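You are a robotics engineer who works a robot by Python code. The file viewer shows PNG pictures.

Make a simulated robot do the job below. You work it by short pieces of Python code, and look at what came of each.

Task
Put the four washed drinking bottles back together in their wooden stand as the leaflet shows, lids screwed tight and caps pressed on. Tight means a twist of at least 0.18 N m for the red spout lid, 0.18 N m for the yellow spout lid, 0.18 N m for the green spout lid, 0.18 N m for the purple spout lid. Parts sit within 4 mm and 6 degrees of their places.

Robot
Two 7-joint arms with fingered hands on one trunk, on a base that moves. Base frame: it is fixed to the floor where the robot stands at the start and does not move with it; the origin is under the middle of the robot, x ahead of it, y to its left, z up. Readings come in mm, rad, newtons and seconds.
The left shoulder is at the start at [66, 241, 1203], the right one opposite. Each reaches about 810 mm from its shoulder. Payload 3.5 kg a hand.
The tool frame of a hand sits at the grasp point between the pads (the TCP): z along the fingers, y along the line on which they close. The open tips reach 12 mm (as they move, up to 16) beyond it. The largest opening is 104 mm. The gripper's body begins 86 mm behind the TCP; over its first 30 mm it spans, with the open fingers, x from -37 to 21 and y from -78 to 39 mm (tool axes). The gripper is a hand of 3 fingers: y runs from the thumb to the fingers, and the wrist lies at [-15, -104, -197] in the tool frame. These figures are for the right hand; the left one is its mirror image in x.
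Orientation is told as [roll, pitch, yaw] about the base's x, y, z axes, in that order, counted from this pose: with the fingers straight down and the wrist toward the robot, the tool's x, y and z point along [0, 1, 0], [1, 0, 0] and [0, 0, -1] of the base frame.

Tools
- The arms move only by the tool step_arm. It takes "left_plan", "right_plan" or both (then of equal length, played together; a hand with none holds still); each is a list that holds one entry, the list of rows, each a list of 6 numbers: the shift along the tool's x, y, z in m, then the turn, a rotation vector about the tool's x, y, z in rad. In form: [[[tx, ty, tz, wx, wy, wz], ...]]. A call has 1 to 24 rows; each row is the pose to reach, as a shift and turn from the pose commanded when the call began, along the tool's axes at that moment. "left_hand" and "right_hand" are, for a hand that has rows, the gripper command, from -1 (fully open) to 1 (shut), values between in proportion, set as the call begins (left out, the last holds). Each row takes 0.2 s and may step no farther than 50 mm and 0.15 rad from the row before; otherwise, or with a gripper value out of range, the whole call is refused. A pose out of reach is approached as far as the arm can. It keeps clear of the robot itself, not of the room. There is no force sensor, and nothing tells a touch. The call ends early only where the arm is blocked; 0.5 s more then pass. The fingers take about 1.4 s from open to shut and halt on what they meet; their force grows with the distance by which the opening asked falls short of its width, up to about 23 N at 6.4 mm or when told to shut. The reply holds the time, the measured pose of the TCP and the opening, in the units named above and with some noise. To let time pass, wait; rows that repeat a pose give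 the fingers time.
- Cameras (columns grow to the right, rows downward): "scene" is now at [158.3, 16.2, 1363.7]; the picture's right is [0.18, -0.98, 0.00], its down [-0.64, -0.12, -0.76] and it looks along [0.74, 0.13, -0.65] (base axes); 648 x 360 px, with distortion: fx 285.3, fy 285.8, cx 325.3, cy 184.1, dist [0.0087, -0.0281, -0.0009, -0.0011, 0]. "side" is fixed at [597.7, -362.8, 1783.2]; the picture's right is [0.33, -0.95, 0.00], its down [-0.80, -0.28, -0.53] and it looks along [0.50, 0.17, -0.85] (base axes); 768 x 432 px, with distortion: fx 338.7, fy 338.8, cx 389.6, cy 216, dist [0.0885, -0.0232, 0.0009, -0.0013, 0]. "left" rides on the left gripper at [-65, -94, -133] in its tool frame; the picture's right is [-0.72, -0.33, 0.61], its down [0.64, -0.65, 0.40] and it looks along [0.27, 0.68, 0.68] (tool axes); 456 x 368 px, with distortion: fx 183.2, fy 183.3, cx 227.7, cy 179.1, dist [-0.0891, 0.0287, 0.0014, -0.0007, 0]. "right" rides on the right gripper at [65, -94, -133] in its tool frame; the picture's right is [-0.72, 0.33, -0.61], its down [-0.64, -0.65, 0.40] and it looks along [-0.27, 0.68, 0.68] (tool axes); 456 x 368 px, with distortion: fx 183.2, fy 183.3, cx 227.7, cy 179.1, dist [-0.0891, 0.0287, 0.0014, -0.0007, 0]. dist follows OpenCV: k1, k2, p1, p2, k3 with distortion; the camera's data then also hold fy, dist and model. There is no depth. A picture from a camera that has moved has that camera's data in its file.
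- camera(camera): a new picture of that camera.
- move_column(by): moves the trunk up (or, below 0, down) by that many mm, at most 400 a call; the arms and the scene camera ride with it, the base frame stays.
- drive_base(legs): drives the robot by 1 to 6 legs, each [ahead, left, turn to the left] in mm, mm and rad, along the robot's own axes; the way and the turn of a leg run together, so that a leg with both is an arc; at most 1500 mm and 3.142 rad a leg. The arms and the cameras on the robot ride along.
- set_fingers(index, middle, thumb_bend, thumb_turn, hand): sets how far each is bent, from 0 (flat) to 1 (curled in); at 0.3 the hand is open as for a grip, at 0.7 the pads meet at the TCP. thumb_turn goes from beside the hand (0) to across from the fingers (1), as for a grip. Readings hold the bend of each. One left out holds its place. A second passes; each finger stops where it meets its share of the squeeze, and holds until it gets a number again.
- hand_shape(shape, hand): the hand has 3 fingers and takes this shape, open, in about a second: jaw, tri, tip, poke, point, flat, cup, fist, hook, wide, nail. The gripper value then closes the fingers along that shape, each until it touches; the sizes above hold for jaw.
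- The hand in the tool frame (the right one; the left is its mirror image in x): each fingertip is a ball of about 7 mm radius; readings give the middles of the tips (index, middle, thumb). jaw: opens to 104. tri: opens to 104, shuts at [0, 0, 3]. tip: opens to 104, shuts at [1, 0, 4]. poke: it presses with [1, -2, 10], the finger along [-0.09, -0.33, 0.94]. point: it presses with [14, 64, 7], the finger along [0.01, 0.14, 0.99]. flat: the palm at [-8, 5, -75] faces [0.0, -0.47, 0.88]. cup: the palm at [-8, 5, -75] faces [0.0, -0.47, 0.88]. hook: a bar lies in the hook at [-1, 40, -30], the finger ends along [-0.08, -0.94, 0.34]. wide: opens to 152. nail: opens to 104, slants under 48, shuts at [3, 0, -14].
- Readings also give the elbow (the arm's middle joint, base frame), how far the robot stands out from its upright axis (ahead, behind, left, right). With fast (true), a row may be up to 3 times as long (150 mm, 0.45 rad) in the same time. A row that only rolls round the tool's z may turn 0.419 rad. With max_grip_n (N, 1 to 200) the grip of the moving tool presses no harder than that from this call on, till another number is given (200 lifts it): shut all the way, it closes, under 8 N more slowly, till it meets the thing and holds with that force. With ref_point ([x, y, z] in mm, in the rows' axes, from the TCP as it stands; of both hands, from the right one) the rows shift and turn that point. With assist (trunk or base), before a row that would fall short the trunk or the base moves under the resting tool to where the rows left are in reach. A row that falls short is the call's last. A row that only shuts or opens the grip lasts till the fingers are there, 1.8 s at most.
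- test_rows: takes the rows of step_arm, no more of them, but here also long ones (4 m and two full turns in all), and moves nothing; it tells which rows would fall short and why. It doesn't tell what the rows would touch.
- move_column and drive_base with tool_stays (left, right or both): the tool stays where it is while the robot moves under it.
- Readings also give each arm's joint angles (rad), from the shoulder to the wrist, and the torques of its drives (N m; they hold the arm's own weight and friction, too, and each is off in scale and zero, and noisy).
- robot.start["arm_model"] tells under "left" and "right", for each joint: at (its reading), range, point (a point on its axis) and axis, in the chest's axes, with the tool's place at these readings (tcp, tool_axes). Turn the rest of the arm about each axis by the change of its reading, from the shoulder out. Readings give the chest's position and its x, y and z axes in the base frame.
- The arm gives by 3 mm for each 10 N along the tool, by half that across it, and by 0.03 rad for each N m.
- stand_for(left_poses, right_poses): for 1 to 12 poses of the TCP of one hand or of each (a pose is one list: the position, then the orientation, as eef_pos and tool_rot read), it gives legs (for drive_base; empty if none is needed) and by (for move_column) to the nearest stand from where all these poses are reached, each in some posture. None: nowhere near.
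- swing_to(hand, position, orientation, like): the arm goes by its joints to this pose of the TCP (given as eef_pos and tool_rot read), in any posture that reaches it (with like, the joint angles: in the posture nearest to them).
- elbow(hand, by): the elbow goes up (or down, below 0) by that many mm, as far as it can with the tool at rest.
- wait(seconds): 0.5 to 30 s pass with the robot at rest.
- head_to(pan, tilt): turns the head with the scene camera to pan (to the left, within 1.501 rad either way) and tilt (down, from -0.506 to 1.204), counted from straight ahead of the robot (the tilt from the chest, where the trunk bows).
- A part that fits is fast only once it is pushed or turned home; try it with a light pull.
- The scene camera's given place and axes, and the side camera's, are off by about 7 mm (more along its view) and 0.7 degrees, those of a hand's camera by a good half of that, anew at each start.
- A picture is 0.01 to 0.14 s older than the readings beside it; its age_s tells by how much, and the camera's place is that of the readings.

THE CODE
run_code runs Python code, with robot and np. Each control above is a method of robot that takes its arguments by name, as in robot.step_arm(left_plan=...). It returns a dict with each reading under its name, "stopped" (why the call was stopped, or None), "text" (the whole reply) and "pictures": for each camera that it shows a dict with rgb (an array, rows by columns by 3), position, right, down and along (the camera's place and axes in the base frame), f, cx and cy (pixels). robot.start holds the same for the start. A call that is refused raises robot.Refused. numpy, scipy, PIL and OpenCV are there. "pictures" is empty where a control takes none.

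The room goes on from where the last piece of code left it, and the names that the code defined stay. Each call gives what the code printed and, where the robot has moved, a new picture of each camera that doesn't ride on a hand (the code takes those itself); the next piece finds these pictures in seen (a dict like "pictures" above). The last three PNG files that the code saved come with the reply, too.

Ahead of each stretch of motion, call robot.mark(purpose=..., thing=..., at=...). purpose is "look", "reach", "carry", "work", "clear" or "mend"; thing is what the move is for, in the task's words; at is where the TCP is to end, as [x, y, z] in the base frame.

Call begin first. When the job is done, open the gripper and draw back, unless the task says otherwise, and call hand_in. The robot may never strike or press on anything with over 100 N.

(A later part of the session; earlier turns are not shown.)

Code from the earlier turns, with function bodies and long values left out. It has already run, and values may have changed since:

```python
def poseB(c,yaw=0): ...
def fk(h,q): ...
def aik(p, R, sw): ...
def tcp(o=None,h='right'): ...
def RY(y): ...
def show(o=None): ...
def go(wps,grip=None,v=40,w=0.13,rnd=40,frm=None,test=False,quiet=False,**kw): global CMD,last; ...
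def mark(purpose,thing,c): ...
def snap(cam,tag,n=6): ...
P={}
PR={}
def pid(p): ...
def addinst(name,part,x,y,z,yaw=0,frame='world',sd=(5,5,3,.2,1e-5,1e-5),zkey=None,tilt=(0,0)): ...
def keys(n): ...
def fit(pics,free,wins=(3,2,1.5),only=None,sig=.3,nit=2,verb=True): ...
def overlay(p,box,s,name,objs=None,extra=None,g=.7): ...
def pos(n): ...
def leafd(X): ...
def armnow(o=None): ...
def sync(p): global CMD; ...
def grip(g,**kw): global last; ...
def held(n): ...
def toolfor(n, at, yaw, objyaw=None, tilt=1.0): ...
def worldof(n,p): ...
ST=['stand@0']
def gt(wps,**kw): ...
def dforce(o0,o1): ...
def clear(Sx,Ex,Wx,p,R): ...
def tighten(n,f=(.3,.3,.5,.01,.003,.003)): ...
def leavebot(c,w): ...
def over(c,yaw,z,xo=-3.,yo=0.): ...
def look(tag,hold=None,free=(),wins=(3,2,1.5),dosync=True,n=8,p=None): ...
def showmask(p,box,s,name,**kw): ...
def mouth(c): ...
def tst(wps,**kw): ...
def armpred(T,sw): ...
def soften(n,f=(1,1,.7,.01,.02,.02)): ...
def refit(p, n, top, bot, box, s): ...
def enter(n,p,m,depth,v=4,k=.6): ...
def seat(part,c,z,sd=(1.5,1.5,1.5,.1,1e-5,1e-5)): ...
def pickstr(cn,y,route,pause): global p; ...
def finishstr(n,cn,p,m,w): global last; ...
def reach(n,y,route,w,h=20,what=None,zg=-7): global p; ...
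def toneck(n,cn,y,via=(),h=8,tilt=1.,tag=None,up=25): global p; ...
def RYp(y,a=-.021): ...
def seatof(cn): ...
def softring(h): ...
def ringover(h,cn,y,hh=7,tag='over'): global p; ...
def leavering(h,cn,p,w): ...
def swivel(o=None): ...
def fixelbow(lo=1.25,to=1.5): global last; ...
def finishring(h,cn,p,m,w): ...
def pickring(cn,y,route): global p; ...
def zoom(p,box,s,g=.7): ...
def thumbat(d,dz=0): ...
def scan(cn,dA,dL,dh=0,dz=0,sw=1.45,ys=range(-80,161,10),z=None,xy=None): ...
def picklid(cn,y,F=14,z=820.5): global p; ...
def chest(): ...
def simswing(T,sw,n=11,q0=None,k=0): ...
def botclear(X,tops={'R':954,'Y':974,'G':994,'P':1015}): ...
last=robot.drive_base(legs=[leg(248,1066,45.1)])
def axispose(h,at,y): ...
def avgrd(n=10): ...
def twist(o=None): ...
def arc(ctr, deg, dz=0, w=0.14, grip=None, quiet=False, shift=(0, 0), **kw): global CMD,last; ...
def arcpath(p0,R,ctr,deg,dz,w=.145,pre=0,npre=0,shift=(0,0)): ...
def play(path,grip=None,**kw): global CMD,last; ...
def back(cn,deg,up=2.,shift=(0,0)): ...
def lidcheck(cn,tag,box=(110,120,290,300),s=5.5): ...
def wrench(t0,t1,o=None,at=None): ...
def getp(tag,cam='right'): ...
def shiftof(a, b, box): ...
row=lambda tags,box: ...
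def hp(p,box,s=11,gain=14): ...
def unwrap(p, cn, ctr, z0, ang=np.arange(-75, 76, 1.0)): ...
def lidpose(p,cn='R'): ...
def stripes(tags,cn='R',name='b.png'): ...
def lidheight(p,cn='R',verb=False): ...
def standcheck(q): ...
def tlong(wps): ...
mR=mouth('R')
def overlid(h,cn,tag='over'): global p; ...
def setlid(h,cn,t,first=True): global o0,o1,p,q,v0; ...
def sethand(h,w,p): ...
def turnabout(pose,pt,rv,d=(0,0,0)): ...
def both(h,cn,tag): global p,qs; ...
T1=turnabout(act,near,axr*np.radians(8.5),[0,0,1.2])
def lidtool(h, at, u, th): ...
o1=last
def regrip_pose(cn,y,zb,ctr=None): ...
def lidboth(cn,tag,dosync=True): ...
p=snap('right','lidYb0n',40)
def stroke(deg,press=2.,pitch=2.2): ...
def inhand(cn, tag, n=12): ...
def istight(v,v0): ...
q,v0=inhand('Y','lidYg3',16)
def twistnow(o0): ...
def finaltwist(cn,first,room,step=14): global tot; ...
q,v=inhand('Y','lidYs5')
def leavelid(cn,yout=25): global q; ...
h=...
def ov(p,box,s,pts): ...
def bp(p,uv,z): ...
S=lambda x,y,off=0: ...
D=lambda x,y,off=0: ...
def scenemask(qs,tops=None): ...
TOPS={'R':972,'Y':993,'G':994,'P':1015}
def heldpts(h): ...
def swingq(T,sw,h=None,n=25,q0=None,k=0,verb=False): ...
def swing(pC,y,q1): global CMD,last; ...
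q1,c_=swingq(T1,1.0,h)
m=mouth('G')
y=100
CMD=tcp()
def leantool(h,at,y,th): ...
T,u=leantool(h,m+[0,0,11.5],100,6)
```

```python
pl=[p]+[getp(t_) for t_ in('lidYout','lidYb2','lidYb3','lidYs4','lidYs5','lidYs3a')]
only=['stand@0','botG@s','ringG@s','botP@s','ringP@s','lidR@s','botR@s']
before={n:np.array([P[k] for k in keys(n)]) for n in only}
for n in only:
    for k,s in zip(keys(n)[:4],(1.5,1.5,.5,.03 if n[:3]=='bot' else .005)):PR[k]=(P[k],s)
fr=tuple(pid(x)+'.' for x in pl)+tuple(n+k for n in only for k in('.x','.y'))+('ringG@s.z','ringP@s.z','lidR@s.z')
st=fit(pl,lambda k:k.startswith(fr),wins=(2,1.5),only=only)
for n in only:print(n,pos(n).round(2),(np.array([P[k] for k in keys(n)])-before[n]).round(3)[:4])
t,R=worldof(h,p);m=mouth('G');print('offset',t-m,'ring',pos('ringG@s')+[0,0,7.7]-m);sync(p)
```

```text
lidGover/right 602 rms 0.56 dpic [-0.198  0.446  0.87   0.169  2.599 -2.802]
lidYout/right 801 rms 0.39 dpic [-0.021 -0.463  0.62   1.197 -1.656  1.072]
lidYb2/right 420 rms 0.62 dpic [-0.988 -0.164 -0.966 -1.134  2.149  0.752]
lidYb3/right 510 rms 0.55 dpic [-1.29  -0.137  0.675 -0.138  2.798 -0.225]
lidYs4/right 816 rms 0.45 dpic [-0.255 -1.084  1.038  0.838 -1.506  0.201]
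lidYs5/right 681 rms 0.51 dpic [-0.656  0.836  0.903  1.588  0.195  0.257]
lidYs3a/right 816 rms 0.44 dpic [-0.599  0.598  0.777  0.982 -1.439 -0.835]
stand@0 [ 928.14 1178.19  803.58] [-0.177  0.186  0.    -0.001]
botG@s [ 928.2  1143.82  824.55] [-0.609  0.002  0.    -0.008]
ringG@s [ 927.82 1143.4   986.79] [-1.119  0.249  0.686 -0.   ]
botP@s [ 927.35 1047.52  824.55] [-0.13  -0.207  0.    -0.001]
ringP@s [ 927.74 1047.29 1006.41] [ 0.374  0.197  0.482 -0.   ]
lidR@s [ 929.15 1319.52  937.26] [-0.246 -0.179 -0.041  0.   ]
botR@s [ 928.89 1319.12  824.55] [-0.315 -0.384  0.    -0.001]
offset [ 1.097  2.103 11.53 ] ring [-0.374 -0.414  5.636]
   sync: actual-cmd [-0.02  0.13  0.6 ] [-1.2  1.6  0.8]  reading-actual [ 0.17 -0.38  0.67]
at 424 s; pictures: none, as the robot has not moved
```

```python
def hooklid(h,cn,u):
    global q,o1,v0
    m=mouth(cn);ax=np.r_[(m[:2]+pos('ring%s@s'%cn)[:2])/2,m[2]];v0=held(h)[0].copy();o0=last
    W=[lidtool(h,ax+np.r_[a*u,z],u,np.radians(th)) for a,z,th in((.4,7.5,6),(.2,4.9,6),(-2.4,4.6,6),(-2.1,1.2,0),(-1.0,-3.5,0))]
    gt(W,v=3,w=.045,rnd=.3);o1=last;print('lag',tcp()[0]-CMD[0],last['right_fingertips'],wrench(o0['right_joint torques'],last['right_joint torques'])[0].round(2))
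    tighten(h,(1.5,1.5,1,.01,.05,.05));q=look(h[:-2]+'in',h,dosync=False,wins=(4,3,2,1.5),n=12);t,R=worldof(h,q);print('offset',t-m,R[:,2],'slip',held(h)[0]-v0);overlay(q,(150,160,270,280),8,'a.png',g=.7)
    if t[2]-m[2]>-1.5 or R[2,2]<.9975 or np.linalg.norm(held(h)[0]-v0)>1.6:return False
    return downlid(h,cn,t,u)
def downlid(h,cn,t,u):
    global q
    m=mouth(cn)
    if 'ring%s@s'%cn in ST:ST.remove('ring%s@s'%cn)
    go([(CMD[0]+np.r_[.5*((m-t)[:2]-.7*u),-9.8-(t[2]-m[2])],CMD[1])],v=3.5,rnd=1)
    print('lag',tcp()[0]-CMD[0],'force',dforce(o1,last),last['right_fingertips'])
    q=look(h[:-2]+'in2',h,dosync=False,n=16);t,R=worldof(h,q);print('offset',t-m,R[:,2],'slip',held(h)[0]-v0);overlay(q,(150,160,270,280),8,'b.png',g=.7);return True
print(hooklid(h,'G',u))
```

```text
t 426.5 stop None tcp [ 925.4 1142.2 1003. ] yaw 99.9 z-axis [ 0.018  0.005 -1.   ] w 46.1 elbow [ 750.  848. 1217.] base [ 244.3 1068.2] 45.33 chest z 1208.1
   q [ 1.84   1.194 -1.796  1.271  2.185 -1.105 -1.04 ] tau [ 8.38 -2.05  5.23 -1.25  0.64  0.14  0.15]
   swivel 1.61 D 501 clear {'up': 140, 'fore': 113, 'hand': 117, 'cam': 90, 'wall': 43, 'shelf': 124}
lag [0.872 0.116 1.633] [[6.5, 30.0, 4.0], [-11.7, 31.3, 4.2], [-0.6, -31.3, 2.6]] [ 0.16  1.01 -0.57 -0.07 -0.04 -0.1 ]
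lidGin/right 617 rms 0.55 dpic [-0.892  0.43  -0.209 -0.148  1.494 -2.295]
   poor fit: {'botP@s': 0.71, 'ringP@s': 0.61, 'lidY@s': 0.78}
lidG@h x=-2.8(0.3) y=-0.4(0.6) z=16.0(0.8) yaw=0.0000(10.0) ax=0.0135(18.7) ay=-0.0340(15.8)
   held pts,rms (51, np.float64(0.4397101479096549))
offset [-0.005 -1.668 -2.611] [0.009 0.015 1.   ] slip [-0.111 -0.428 -0.108]
t 427.6 stop None tcp [ 924.  1141.9  999.2] yaw 99.9 z-axis [ 0.021  0.008 -1.   ] w 46.1 elbow [ 750.  851. 1217.] base [ 244.3 1068.2] 45.33 chest z 1208.2
   q [ 1.827  1.197 -1.792  1.276  2.185 -1.089 -1.045] tau [ 5.95 -1.42  3.54 -0.5   0.3  -0.02  0.06]
lag [-0.372 -0.708  5.023] force [ 0.046 -0.448  5.032] [[6.5, 30.0, 4.0], [-11.7, 31.3, 4.2], [-0.6, -31.3, 2.6]]
lidGin2/right 605 rms 0.55 dpic [-0.697  0.12   0.27  -1.11   1.061 -1.467]
   poor fit: {'botP@s': 0.64, 'lidY@s': 0.85}
lidG@h x=-2.6(0.3) y=-0.5(0.5) z=15.8(0.8) yaw=0.0000(10.0) ax=0.0221(19.2) ay=-0.0604(16.1)
   held pts,rms (49, np.float64(0.35689397347441704))
offset [-0.835 -1.787 -6.325] [0.032 0.024 0.999] slip [ 0.12  -0.605 -0.255]
True
at 428 s; pictures: scene, side, a.png, b.png
```

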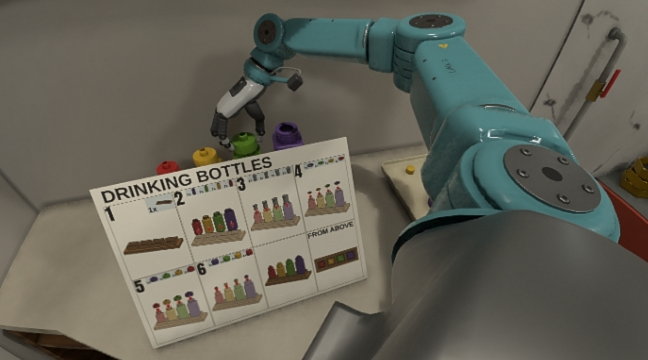

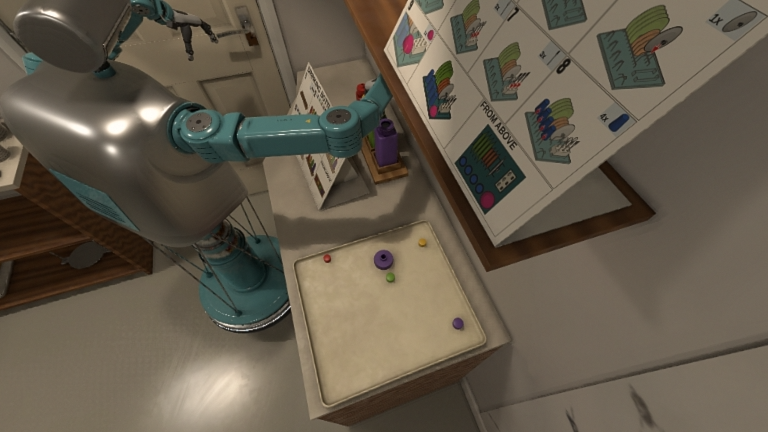

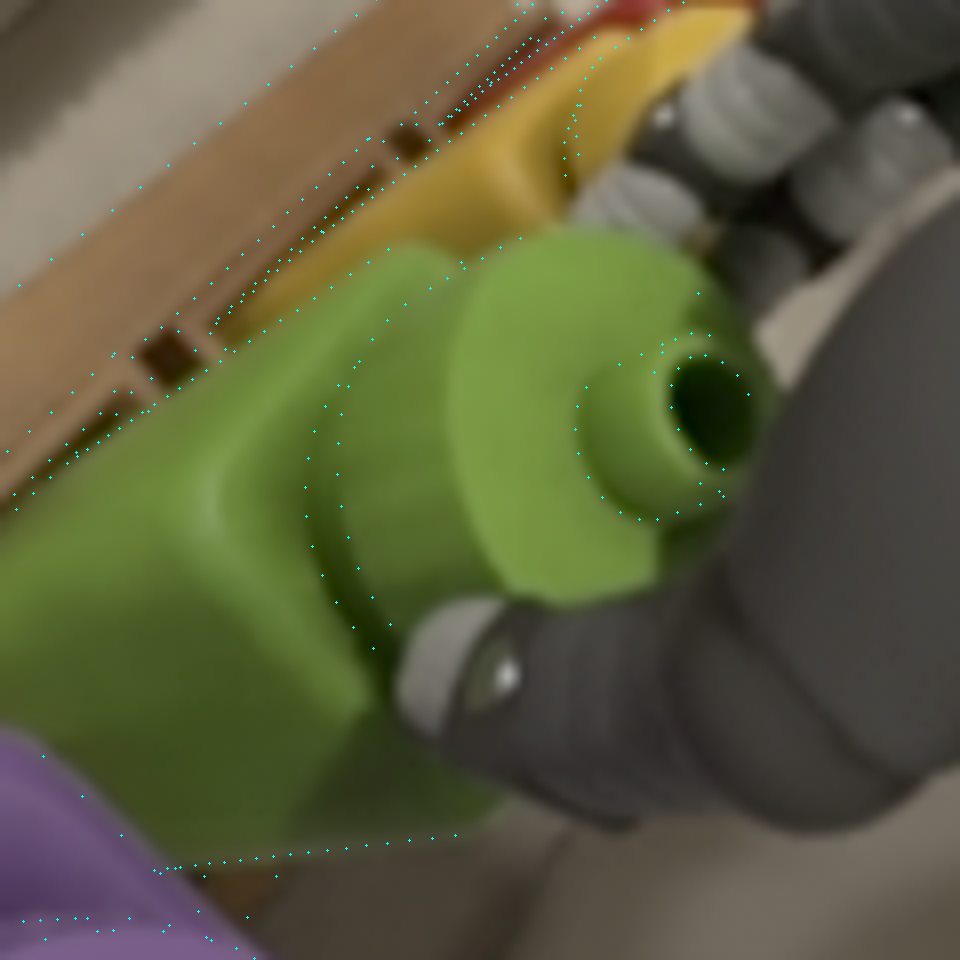

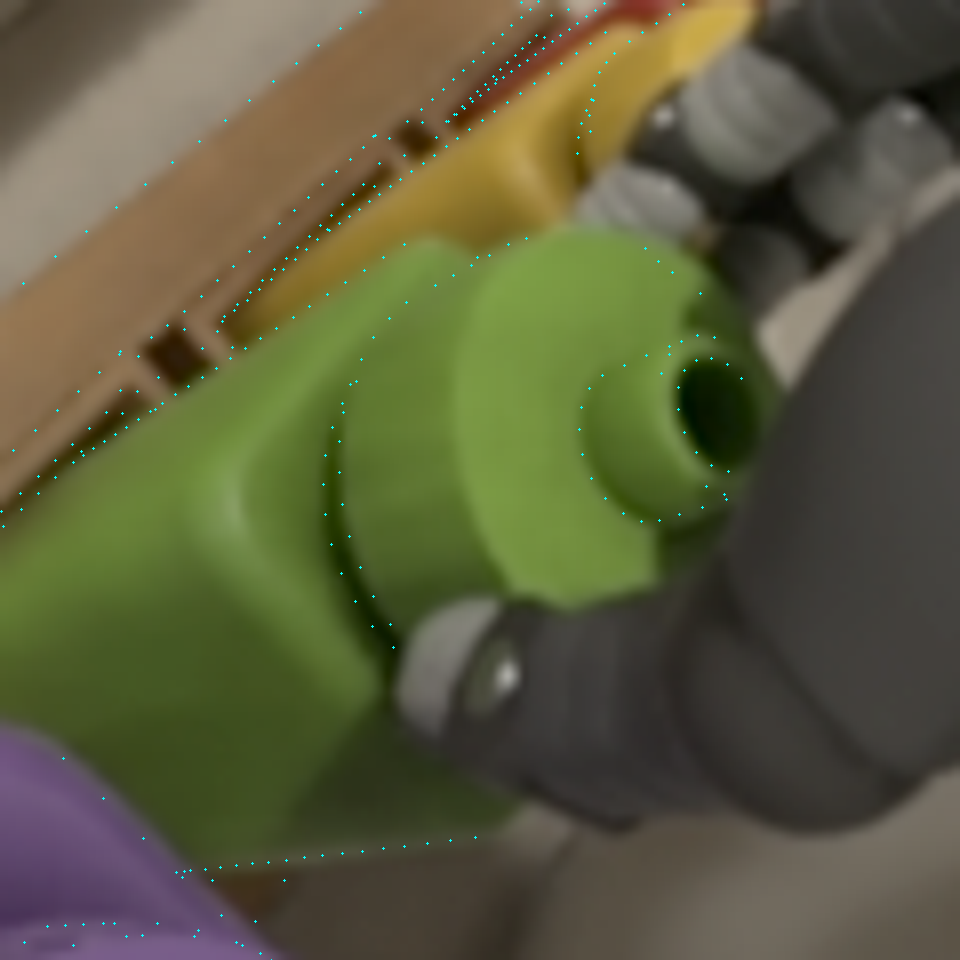

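```python
def margins(m,z,ys,sws=(1.6,2.0)):
    Rk,pk=chest()
    for yy in ys:
        T=(over(m,yy,z),RY(yy));out=[]
        for sw in sws:
            s=aik(Rk.T@(T[0]-pk),Rk.T@T[1],sw);out.append((s[0][0].round(2),round(s[0][1],2)) if s else None)
        print(yy,*out)
margins(m,997,(100,60,30,0,-30,-50,-65))
```

```text
100 (array([ 1.79,  1.18, -1.75,  1.23,  2.19, -1.12, -1.06]), np.float64(0.67)) (array([ 2.23,  1.06, -2.48,  1.23,  2.62, -0.96, -1.26]), np.float64(0.09))
60 (array([ 1.9 ,  1.32, -1.85,  1.64,  1.57, -0.84,  0.07]), np.float64(0.72)) (array([ 2.53,  1.13, -2.74,  1.64,  1.89, -0.54, -0.01]), np.float64(-0.17))
30 (array([ 1.86,  1.29, -1.8 ,  1.8 ,  1.09, -1.05,  0.92]), np.float64(0.72)) (array([ 2.51,  1.1 , -2.68,  1.8 ,  1.23, -0.75,  1.09]), np.float64(-0.11))
0 (array([ 1.78,  1.16, -1.71,  1.79,  0.94, -1.42,  1.49]), np.float64(0.58)) (array([ 2.33,  1.  , -2.47,  1.79,  1.13, -1.14,  1.66]), np.float64(0.1))
-30 (array([ 1.73,  0.98, -1.66,  1.61,  0.98, -1.75,  1.91]), np.float64(0.26)) (array([ 2.16,  0.87, -2.29,  1.61,  1.26, -1.48,  2.04]), np.float64(0.28))
-50 (array([ 1.72,  0.86, -1.64,  1.43,  1.06, -1.9 ,  2.15]), np.float64(0.11)) (array([ 2.06,  0.77, -2.21,  1.43,  1.38, -1.65,  2.25]), np.float64(0.36))
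-65 (array([ 1.71,  0.77, -1.64,  1.25,  1.14, -1.99,  2.31]), np.float64(0.02)) (array([ 2.  ,  0.7 , -2.16,  1.25,  1.48, -1.75,  2.38]), np.float64(0.25))
at 428 s; pictures: none, as the robot has not moved
```

```python
mark('work','green spout lid',CMD[0]);ctr=CMD[0]+CMD[1]@held(h)[0]+[.2,.5,0];print(ctr-m)
l='lidG@s';addinst(l,'lidG',m[0],m[1],m[2]-7,sd=(1.5,1.5,3,.01,.015,.015));ST.append(l)
play(arcpath(*CMD,ctr,-70,-.6,pre=.6,shift=(.3,.5)));ctr=ctr+[.3,.5,0]
if swivel()[0]>1.45:
    stroke(90,press=0,pitch=3);q,v=inhand('G','lidGs1');overlay(q,(110,120,290,300),5.5,'a.png',g=.7)
```

```text
[ -0.566  -0.718 -10.437]
t 430.1 yaw 30.1 lag [-0.4  0.   3.5] rot [-1. -0.  1.] z 997.7 tau [5.75, -2.33, 3.56, -1.99, -0.13, -0.33, 0.11] w 45.4 [[7.0, 29.8, 4.2], [-11.7, 31.3, 4.2], [0.0, -31.2, 2.9]]
   swivel 1.66 D 406 clear {'up': 164, 'fore': 101, 'hand': 82, 'cam': 48, 'wall': 155, 'shelf': 123}
t 433.1 yaw -59.9 lag [-0.1  0.3  3.7] rot [-5. -2.  2.] z 997.1 tau [7.97, -1.43, 3.2, -1.38, 0.57, -0.41, 0.0] w 45.4 [[7.0, 29.8, 4.2], [-11.7, 31.3, 4.2], [0.0, -31.2, 2.9]]
   swivel 1.79 D 499 clear {'up': 125, 'fore': 111, 'hand': 96, 'cam': 155, 'wall': 128, 'shelf': 112}
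lidGs1/right 526 rms 0.74 dpic [ 0.941  1.609 -0.01   2.37  -0.846  3.844]
   poor fit: {'capR@t': 0.73, 'stand@0': 0.77, 'botR@s': 0.87, 'botY@s': 1.08, 'lidY@s': 0.62}
lidG@s x=927.2(0.3) y=1145.4(0.7) z=981.8(1.1) ax=0.0051(13.4) ay=-0.0012(10.9)
botG@s x=928.2(0.2) y=1143.8(0.3) z=824.5(1.0) yaw=-0.0108(10.2)
   lid-mouth [-1.052  1.526 -7.016] in tool [-2.456 -1.24  14.433]
at 433 s; pictures: scene, side, a.png
```

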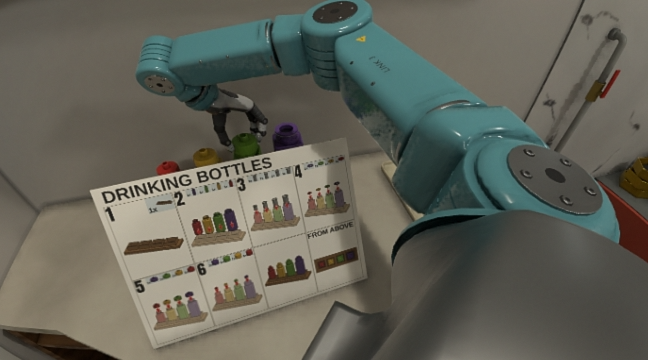

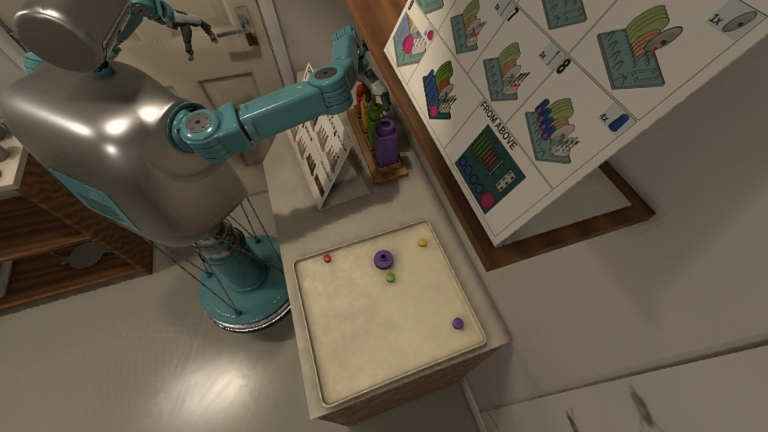

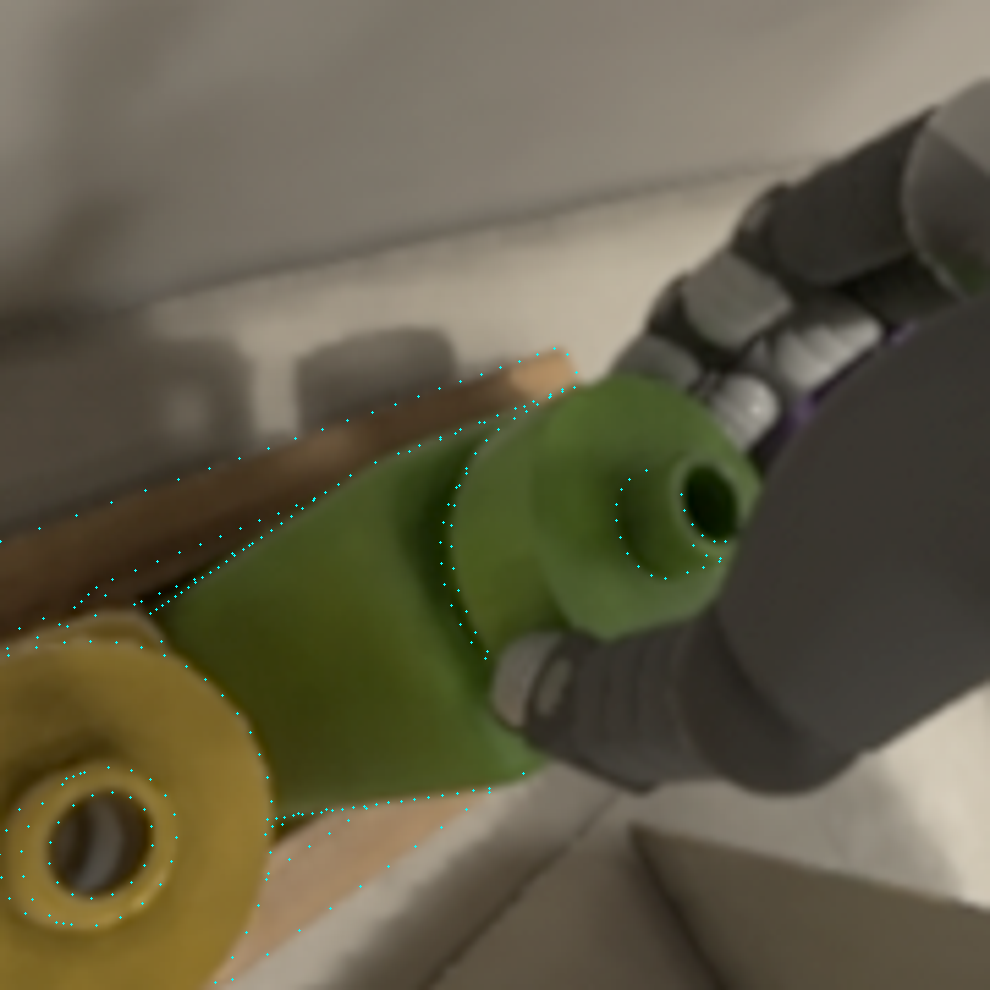

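```python
def cycle(cn,deg,k,up,F=8,press=1.5):
    global q
    back(cn,deg,up=up);q,v=inhand(cn,'lid%sb%d'%(cn,k))
    if swivel()[0]<1.3:fixelbow(1.3,1.6)
    if abs(v[0]+1.5)>3 or abs(v[1]+2.3)>3:print('off centre');return False
    grip(1.0,max_grip_n=F);stroke(deg,press=press,pitch=3.5);q,v2=inhand(cn,'lid%ss%d'%(cn,k+1));overlay(q,(110,120,290,300),5.5,'a.png',g=.7);print('tight?',istight(v2,v));return not istight(v2,v)
ok=cycle('G',160,1,3.8)
```

```text
t 438.0 yaw 100.0 lag [1.1 0.9 1.7] rot [ 4.  4. -0.] z 998.9 tau [8.01, -2.01, 4.98, -1.25, 0.73, 0.05, 0.09] w 66.3 [[6.1, 40.1, 3.6], [-11.0, 39.5, 4.4], [0.1, -40.9, 3.1]]
   swivel 1.62 D 502 clear {'up': 137, 'fore': 109, 'hand': 117, 'cam': 87, 'wall': 42, 'shelf': 128}
lidGb1/right 608 rms 0.56 dpic [-0.101  0.449 -1.218 -1.001  1.992 -1.334]
   poor fit: {'botP@s': 0.65, 'lidY@s': 0.74}
lidG@s x=927.4(0.3) y=1142.1(0.5) z=982.0(0.7) ax=-0.0004(10.2) ay=0.0045(10.9)
botG@s x=927.1(0.3) y=1142.5(0.3) z=824.5(1.0) yaw=-0.0530(11.6)
   lid-mouth [ 0.25  -0.335 -6.904] in tool [-1.197 -1.859 16.191]
   grip t 439.3 w 48.7 [[5.1, 29.5, 4.3], [-10.8, 30.4, 3.5], [0.3, -34.9, 2.9]] None
t 443.9 yaw -60.2 lag [-1.7  0.3  1.7] rot [ 0. -0. -3.] z 995.9 tau [9.15, -2.17, 4.01, -1.21, 0.12, -0.16, 0.14] w 47.2 [[5.9, 29.5, 3.6], [-11.3, 29.4, 3.9], [0.3, -34.5, 3.4]]
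   swivel 1.82 D 500 clear {'up': 130, 'fore': 114, 'hand': 95, 'cam': 154, 'wall': 127, 'shelf': 108}
lidGs2/right 475 rms 0.61 dpic [ 1.462  1.701  0.705  2.712 -5.19   0.859]
   poor fit: {'capR@t': 0.79, 'stand@0': 0.62, 'botR@s': 0.65, 'botY@s': 0.78, 'lidY@s': 0.61}
lidG@s x=926.9(0.3) y=1146.4(0.5) z=980.4(0.9) ax=-0.0023(12.5) ay=-0.0111(10.6)
botG@s x=927.7(0.2) y=1144.6(0.3) z=824.5(1.0) yaw=-0.0195(8.5)
   lid-mouth [-0.881  1.755 -8.471] in tool [-1.522 -2.096 15.37 ]
tight? False
at 444 s; pictures: scene, side, a.png
```

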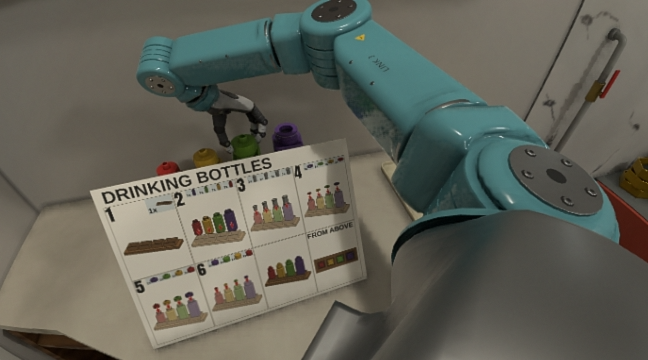

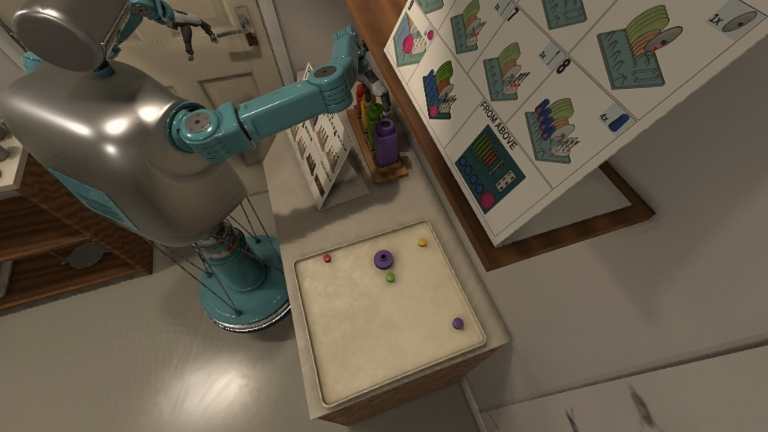

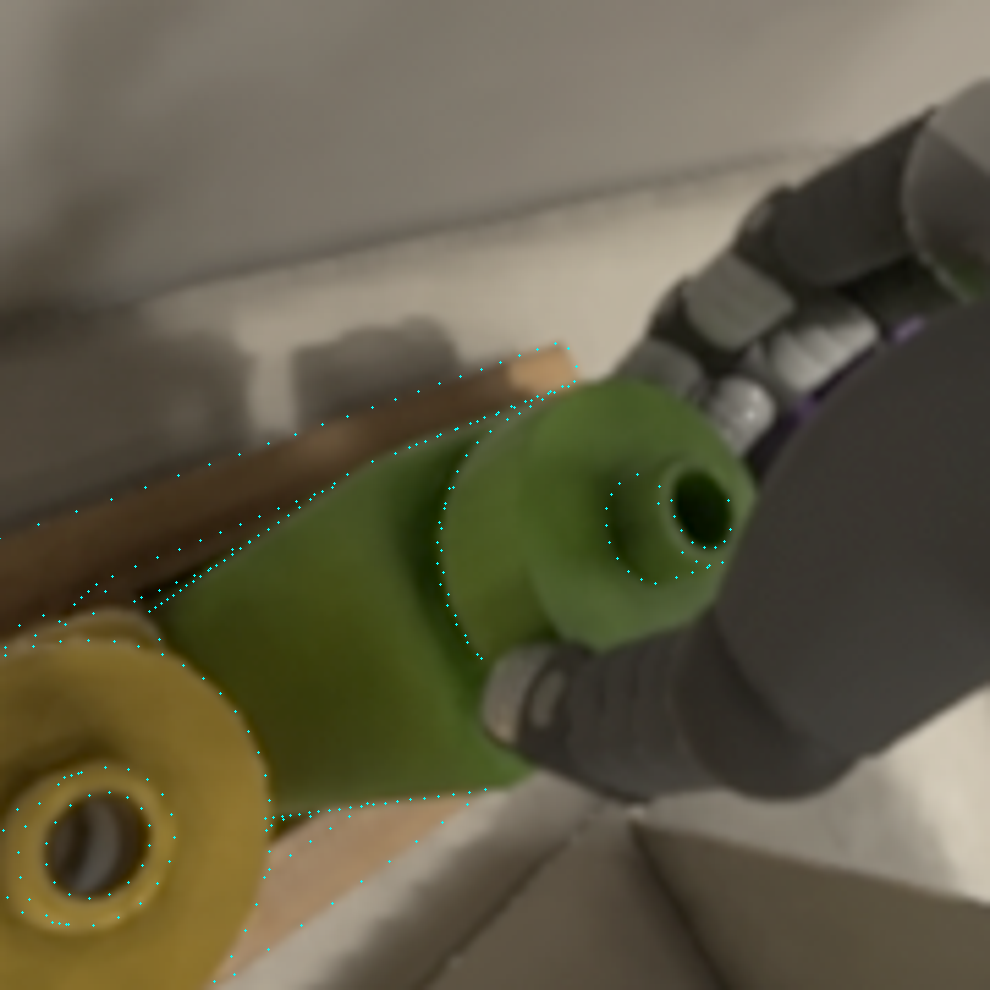

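```python
ok=cycle('G',160,2,1.8)
if ok:
    back('G',140,up=1.8);q,v=inhand('G','lidGb3')
    o0=finaltwist('G',78,135,step=13);print('turned',tot)
    q,v=inhand('G','lidGs4');overlay(q,(110,120,290,300),5.5,'a.png',g=.7);standcheck(q)
```

```text
t 449.8 yaw 99.8 lag [0.2 1.  0.7] rot [ 3.  5. -3.] z 996.7 tau [7.86, -2.27, 4.78, -1.51, 0.68, 0.05, 0.15] w 64.9 [[5.8, 39.8, 3.8], [-10.9, 39.6, 4.1], [0.0, -40.6, 2.2]]
   swivel 1.63 D 502 clear {'up': 140, 'fore': 110, 'hand': 115, 'cam': 85, 'wall': 43, 'shelf': 125}
lidGb2/right 595 rms 0.55 dpic [ 0.436 -0.574 -0.249  0.371  3.34  -2.329]
   poor fit: {'botP@s': 0.64, 'lidY@s': 0.72}
lidG@s x=926.8(0.3) y=1141.9(0.5) z=980.3(0.7) ax=-0.0014(10.1) ay=0.0096(10.3)
botG@s x=927.1(0.3) y=1142.4(0.3) z=824.5(1.0) yaw=-0.0483(11.2)
   lid-mouth [-0.301 -0.544 -8.567] in tool [-1.473 -1.168 16.111]
   grip t 451.1 w 49.1 [[6.0, 30.3, 3.5], [-11.3, 31.2, 4.0], [0.0, -35.1, 2.3]] None
t 455.7 yaw -60.3 lag [-0.8 -1.3  0.3] rot [-1.  3. -5.] z 993.2 tau [9.44, -2.46, 3.87, -1.98, 0.07, -0.08, 0.17] w 47.1 [[5.6, 28.5, 4.9], [-10.9, 30.0, 3.5], [-0.7, -34.8, 3.5]]
   swivel 1.86 D 499 clear {'up': 133, 'fore': 115, 'hand': 96, 'cam': 155, 'wall': 125, 'shelf': 104}
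lidGs3/right 472 rms 0.60 dpic [ 1.511  0.747 -0.787  2.401 -6.046  3.783]
   poor fit: {'capR@t': 0.88, 'stand@0': 0.64, 'botY@s': 0.69}
lidG@s x=927.1(0.3) y=1146.7(0.5) z=978.9(0.9) ax=-0.0032(12.4) ay=-0.0044(10.4)
botG@s x=928.1(0.2) y=1145.0(0.2) z=824.5(1.0) yaw=-0.0109(9.4)
   lid-mouth [-1.048  1.653 -9.952] in tool [-1.385 -2.332 14.822]
tight? False
t 461.1 yaw 80.2 lag [ 1.  -0.4  1. ] rot [0. 6. 4.] z 995.7 tau [7.54, -2.65, 5.27, -1.13, 0.51, 0.23, 0.15] w 65.2 [[5.8, 39.7, 4.3], [-11.0, 39.8, 4.6], [0.4, -41.7, 3.4]]
   swivel 1.63 D 468 clear {'up': 157, 'fore': 108, 'hand': 109, 'cam': 62, 'wall': 77, 'shelf': 126}
lidGb3/right 791 rms 0.47 dpic [-0.007 -0.681 -0.236  0.251  4.194 -2.356]
   poor fit: {'botP@s': 0.65, 'lidY@s': 0.8}
lidG@s x=926.7(0.3) y=1142.1(0.4) z=979.5(0.6) ax=0.0023(9.2) ay=-0.0044(10.6)
botG@s x=927.9(0.2) y=1143.0(0.2) z=824.5(1.0) yaw=-0.0294(10.8)
   lid-mouth [-1.239 -0.905 -9.378] in tool [-1.107 -1.602 16.187]
   grip t 462.4 w 47.2 [[6.1, 30.4, 3.9], [-11.0, 29.4, 3.7], [-0.5, -32.4, 3.0]] None
t 465.0 yaw 2.0 lag [0.1 0.7 0.4] rot [-4. -1. -1.] z 993.5 tau [7.52, -3.42, 4.74, -1.59, -0.06, 0.0, 0.27] w 43.4 [[6.0, 29.4, 3.7], [-11.0, 29.4, 3.7], [-1.1, -32.0, 3.1]]
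   swivel 1.75 D 409 clear {'up': 152, 'fore': 94, 'hand': 73, 'cam': 57, 'wall': 174, 'shelf': 107}
   twist: wrench 0.34  joint7 0.15  give -1 mrad  thumb x -1.1 F [ 1.9  1.3 -1.4]
turned 78
lidGs4/right 1032 rms 0.43 dpic [-0.159 -1.26   0.843 -0.458 -2.508  0.274]
   poor fit: {'botR@s': 0.67}
lidG@s x=926.7(0.6) y=1145.8(0.3) z=978.2(1.0) ax=0.0031(11.9) ay=-0.0036(12.0)
botG@s x=927.1(0.2) y=1144.4(0.3) z=824.5(1.0) yaw=-0.0044(15.0)
   lid-mouth [ -0.482   1.424 -10.69 ] in tool [-2.2   -1.001 15.741]
   stand shift [0.1 0.2 0. ] yaw -0.0006 (409, np.float64(0.37362335229481153))
at 465 s; pictures: scene, side, a.png
```

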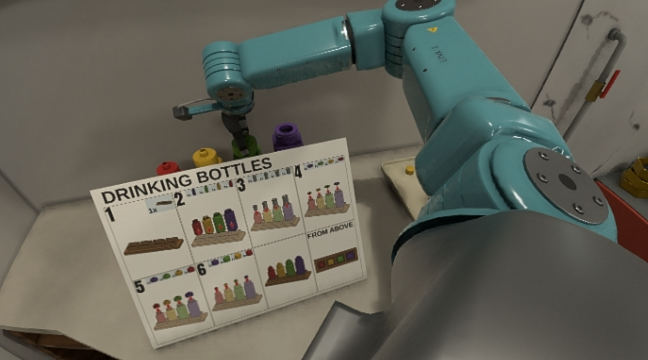

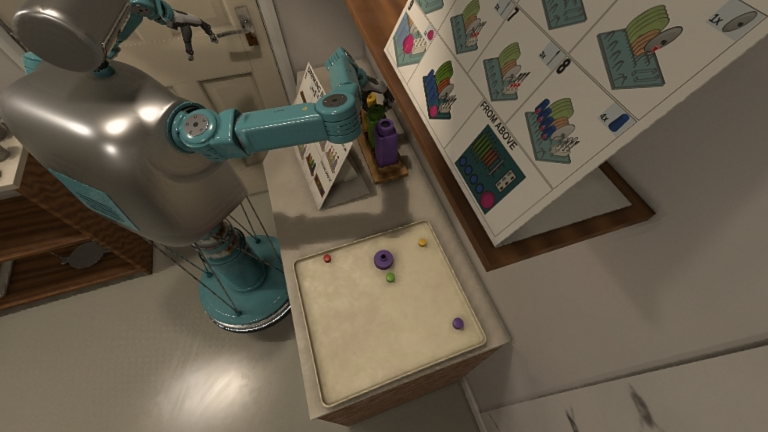

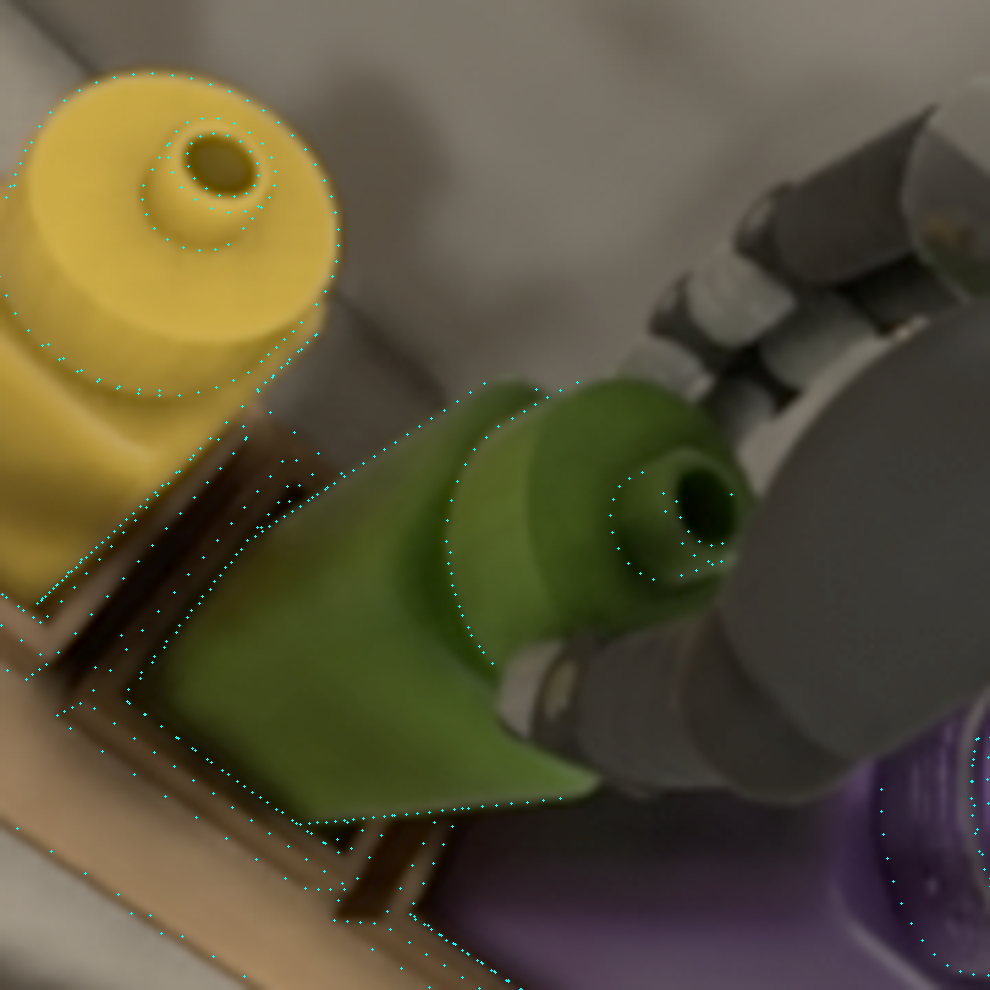

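```python
def finish(cn,first=17,step=8,maxn=4):
    global q
    for i in range(maxn):
        o0=last;stroke(first if i==0 else step,press=0,pitch=2);a=twistnow(o0)
        if a[1]>.33 and a[2]>=7:break
    q,v=inhand(cn,'lid%ss5'%cn);overlay(q,(110,120,290,300),5.5,'a.png',g=.7);standcheck(q)
finish('G',19)
```

```text
t 466.2 yaw -16.6 lag [0.4 1.5 0.6] rot [ 1. -0.  8.] z 993.6 tau [8.93, -2.83, 4.99, -1.4, -0.36, -0.05, 0.42] w 42.6 [[7.0, 29.3, 3.7], [-10.7, 30.6, 4.2], [-4.0, -30.4, 3.1]]
   swivel 1.81 D 427 clear {'up': 147, 'fore': 96, 'hand': 75, 'cam': 78, 'wall': 171, 'shelf': 97}
   twist: wrench 0.08  joint7 0.34  give 8 mrad  thumb x -4.0 F [ 0.  -0.3  1.9]
lidGs5/right 909 rms 0.51 dpic [-1.826  0.136  0.458  1.064 -0.197  0.353]
   poor fit: {'botR@s': 0.8, 'botY@s': 0.61, 'lidR@s': 0.65}
lidG@s x=926.9(0.6) y=1145.7(0.5) z=978.3(1.1) ax=-0.0029(12.9) ay=0.0025(11.2)
botG@s x=927.5(0.2) y=1144.0(0.3) z=824.5(1.0) yaw=-0.0371(11.9)
   lid-mouth [ -0.562   1.653 -10.54 ] in tool [-3.279 -1.139 15.498]
   stand shift [-0.5 -0.2  0. ] yaw -0.0015 (331, np.float64(0.5482877936803381))
at 466 s; pictures: scene, side, a.png
```

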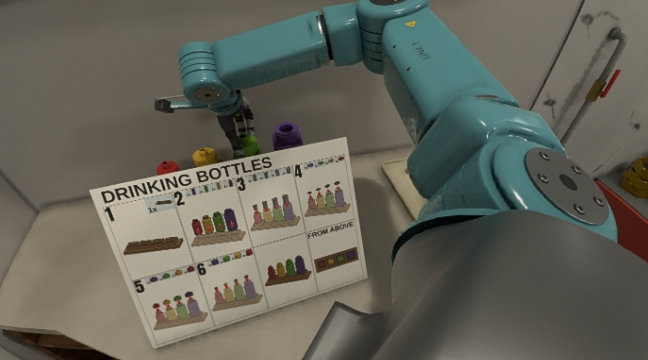

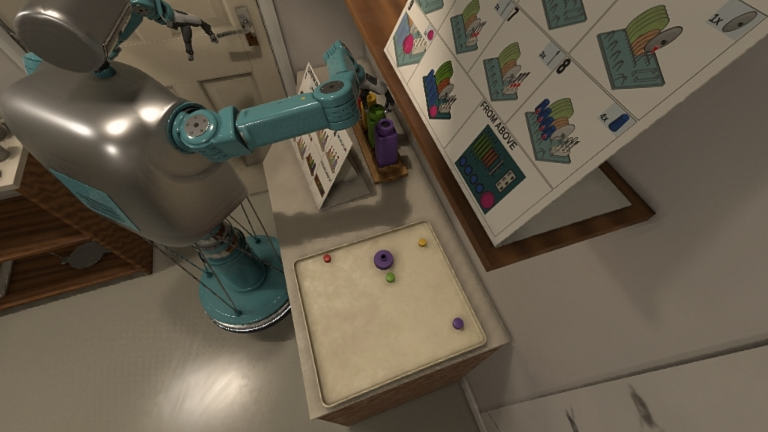

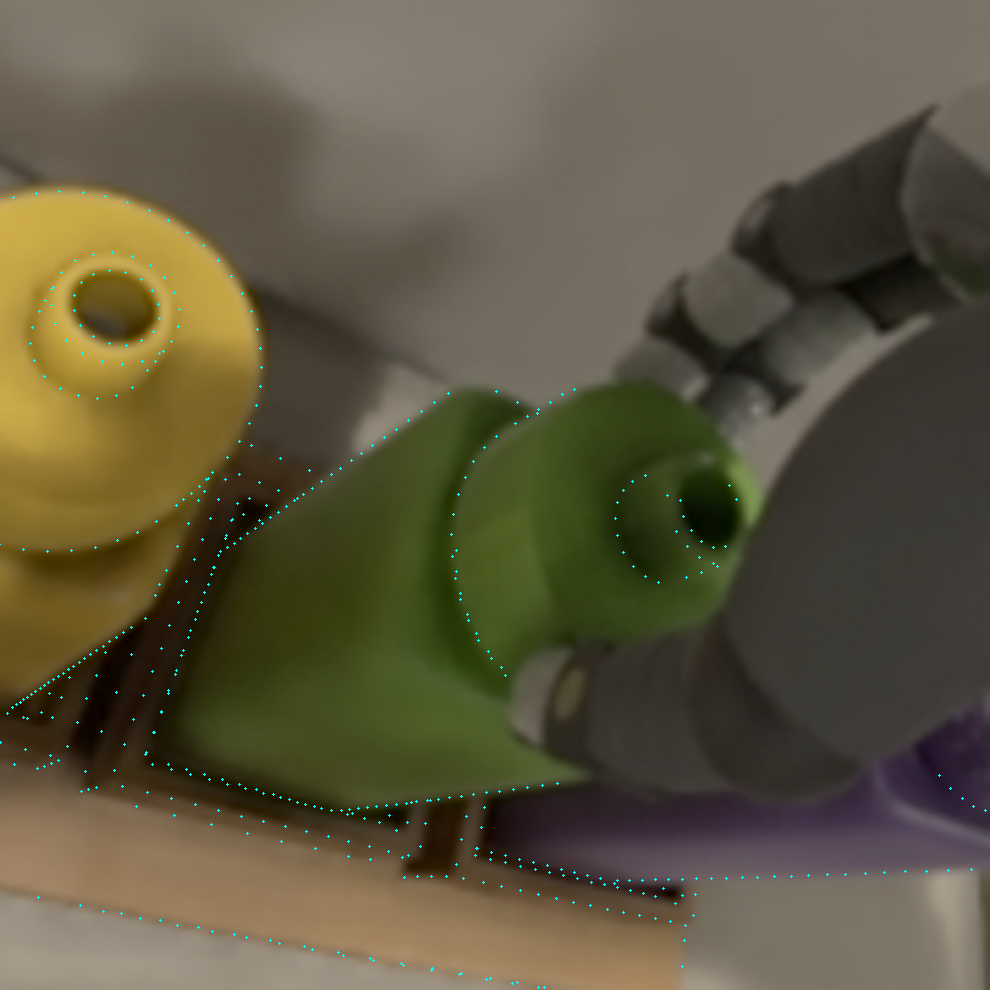

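```python
o0=last;stroke(7,press=0,pitch=2);a=twistnow(o0)
if a[1]>.33 and a[2]>=7:
    leavelid('G');TOPS['G']=1013
    print(tcp()[0])
```

```text
t 467.0 yaw -23.2 lag [-0.4  0.9  1. ] rot [-4.  4. 14.] z 993.9 tau [8.24, -2.25, 4.26, -1.91, 0.05, -0.4, 0.61] w 42.5 [[7.0, 29.3, 3.7], [-9.9, 30.0, 3.8], [-3.2, -31.5, 2.5]]
   swivel 1.82 D 437 clear {'up': 145, 'fore': 98, 'hand': 77, 'cam': 87, 'wall': 167, 'shelf': 97}
   twist: wrench 0.33  joint7 0.58  give 14 mrad  thumb x -3.2 F [-0.4 -0.9 -1.2]
   grip t 468.3 w 70.0 [[6.0, 43.3, 5.0], [-10.3, 42.9, 3.6], [-1.0, -44.0, 2.7]] None
t 470.4 stop None tcp [ 927.8 1121.3 1054.4] yaw 25.1 z-axis [ 0.    -0.003 -1.   ] w 70.1 elbow [ 731.  806. 1239.] base [ 244.3 1068.2] 45.33 chest z 1207.8
   q [ 2.169  1.328 -1.97   1.831  1.189 -1.183  0.927] tau [ 7.21 -4.5   5.63 -1.72 -0.15  0.24  0.1 ]
   swivel 1.56 D 399 clear {'up': 183, 'fore': 141, 'hand': 113, 'cam': 105, 'wall': 157, 'shelf': 86}
lidGout/right 1018 rms 0.43 dpic [-0.978 -0.516  0.437  0.604  0.686  0.296]
lidG@s x=926.2(0.4) y=1144.1(0.2) z=979.4(0.6) ax=0.0050(7.9) ay=-0.0077(8.2)
botG@s x=928.0(0.3) y=1144.6(0.2) z=824.5(1.0) yaw=0.0136(14.0)
   sync: actual-cmd [0.79 1.03 1.38] [-3.1 -0.3  2. ]  reading-actual [-0.28 -1.23  0.1 ]
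lid-mouth [-1.861 -0.51  -9.492]
[ 927.839 1121.345 1054.4  ]
at 470 s; pictures: scene, side, a.png
```

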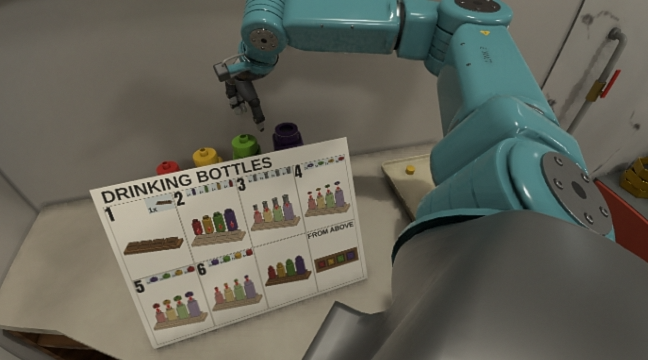

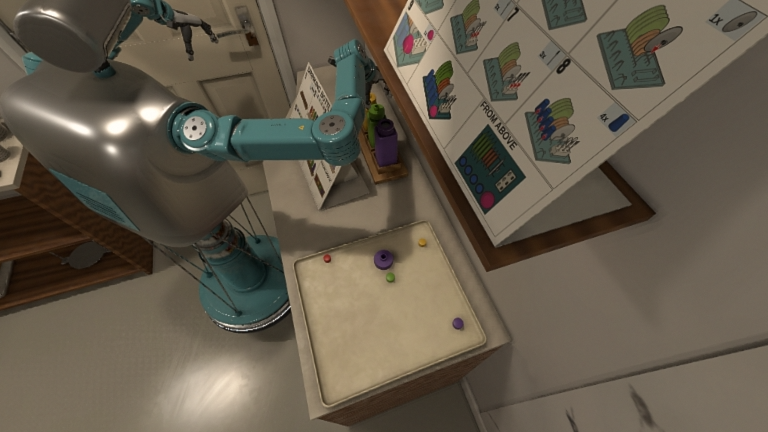

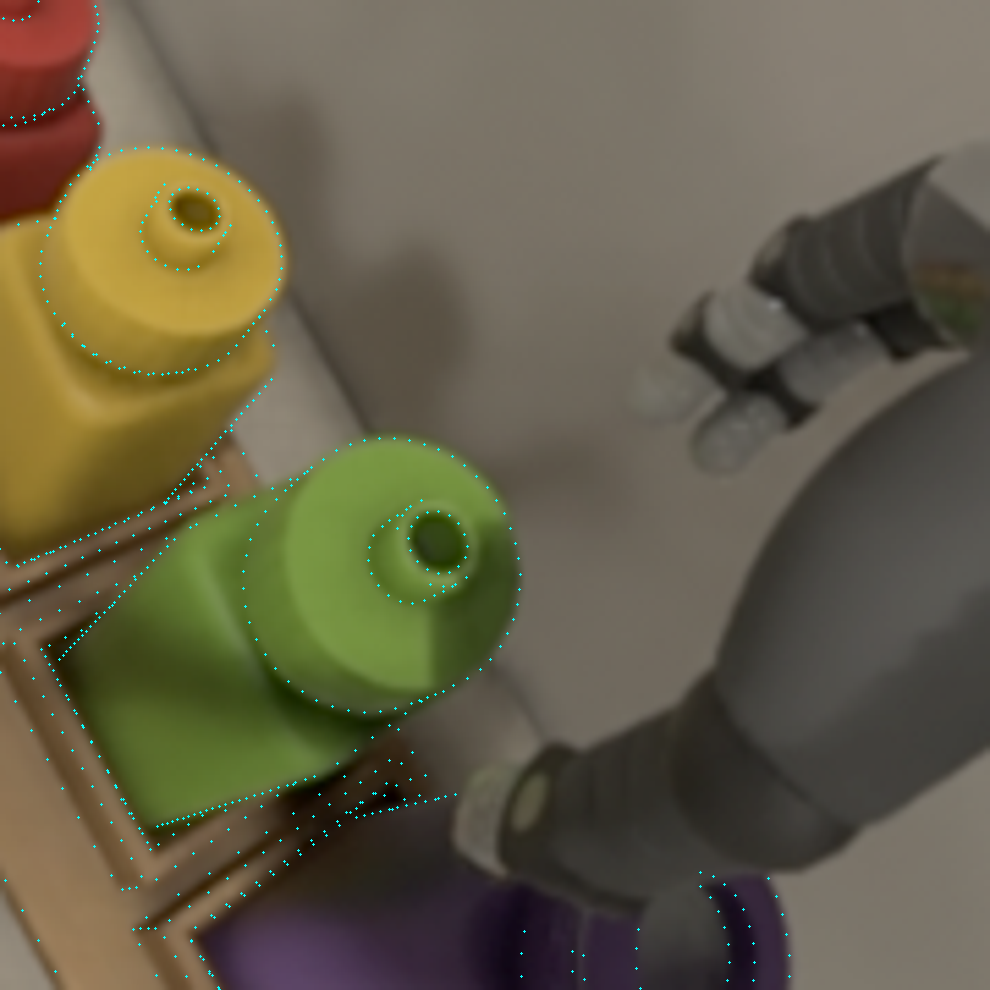

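```python
Rk,pk=chest();b0=np.array([244.3,1068.2,0])
for A,L in((248,1000),(248,985),(250,970)):
    dA,dL=A-b0[0],L-b0[1];print('base',A,L)
    for name,xy,z in(('capP',pos('capP@t')[:2],817),('capY',pos('capY@t')[:2],817),('capG',pos('capG@t')[:2],817),('capR',pos('capR@t')[:2],817),('lidP',pos('lidP@t')[:2],820),('R top',mouth('R')[:2],972),('Y top',mouth('Y')[:2],992),('P lid',mouth('P')[:2],1015)):
        o=scan('R',dA,dL,z=z,xy=xy,ys=range(-120,161,10),sw=1.5 if z>900 else .9);o=[a for a in o if a[3]>.05]
        if o:b=min(o,key=lambda a:a[1]);print('  ',name,o[0][0],o[-1][0],'min D %.0f at'%b[1],b[0])
        else:print('  ',name,'none')
```

```text
base 248 1000
   capP -60 -40 min D 569 at -50
   capY -120 80 min D 435 at -30
   capG -100 120 min D 412 at -100
   capR 20 70 min D 268 at 20
   lidP 80 120 min D 475 at 80
   R top 0 80 min D 538 at 40
   Y top -40 100 min D 480 at 30
   P lid -40 140 min D 388 at 10
base 248 985
   capP -70 -30 min D 559 at -50
   capY -120 60 min D 431 at -30
   capG 70 120 min D 495 at 70
   capR 20 70 min D 259 at 20
   lidP 80 120 min D 466 at 80
   R top 10 70 min D 548 at 40
   Y top -40 100 min D 490 at 30
   P lid -40 140 min D 393 at 20
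base 250 970
   capP -70 -20 min D 548 at -50
   capY -100 90 min D 425 at -20
   capG 80 120 min D 496 at 80
   capR 30 70 min D 261 at 30
   lidP 90 130 min D 468 at 90
   R top 20 60 min D 557 at 40
   Y top -30 100 min D 498 at 30
   P lid -40 140 min D 397 at 20
at 470 s; pictures: none, as the robot has not moved
```

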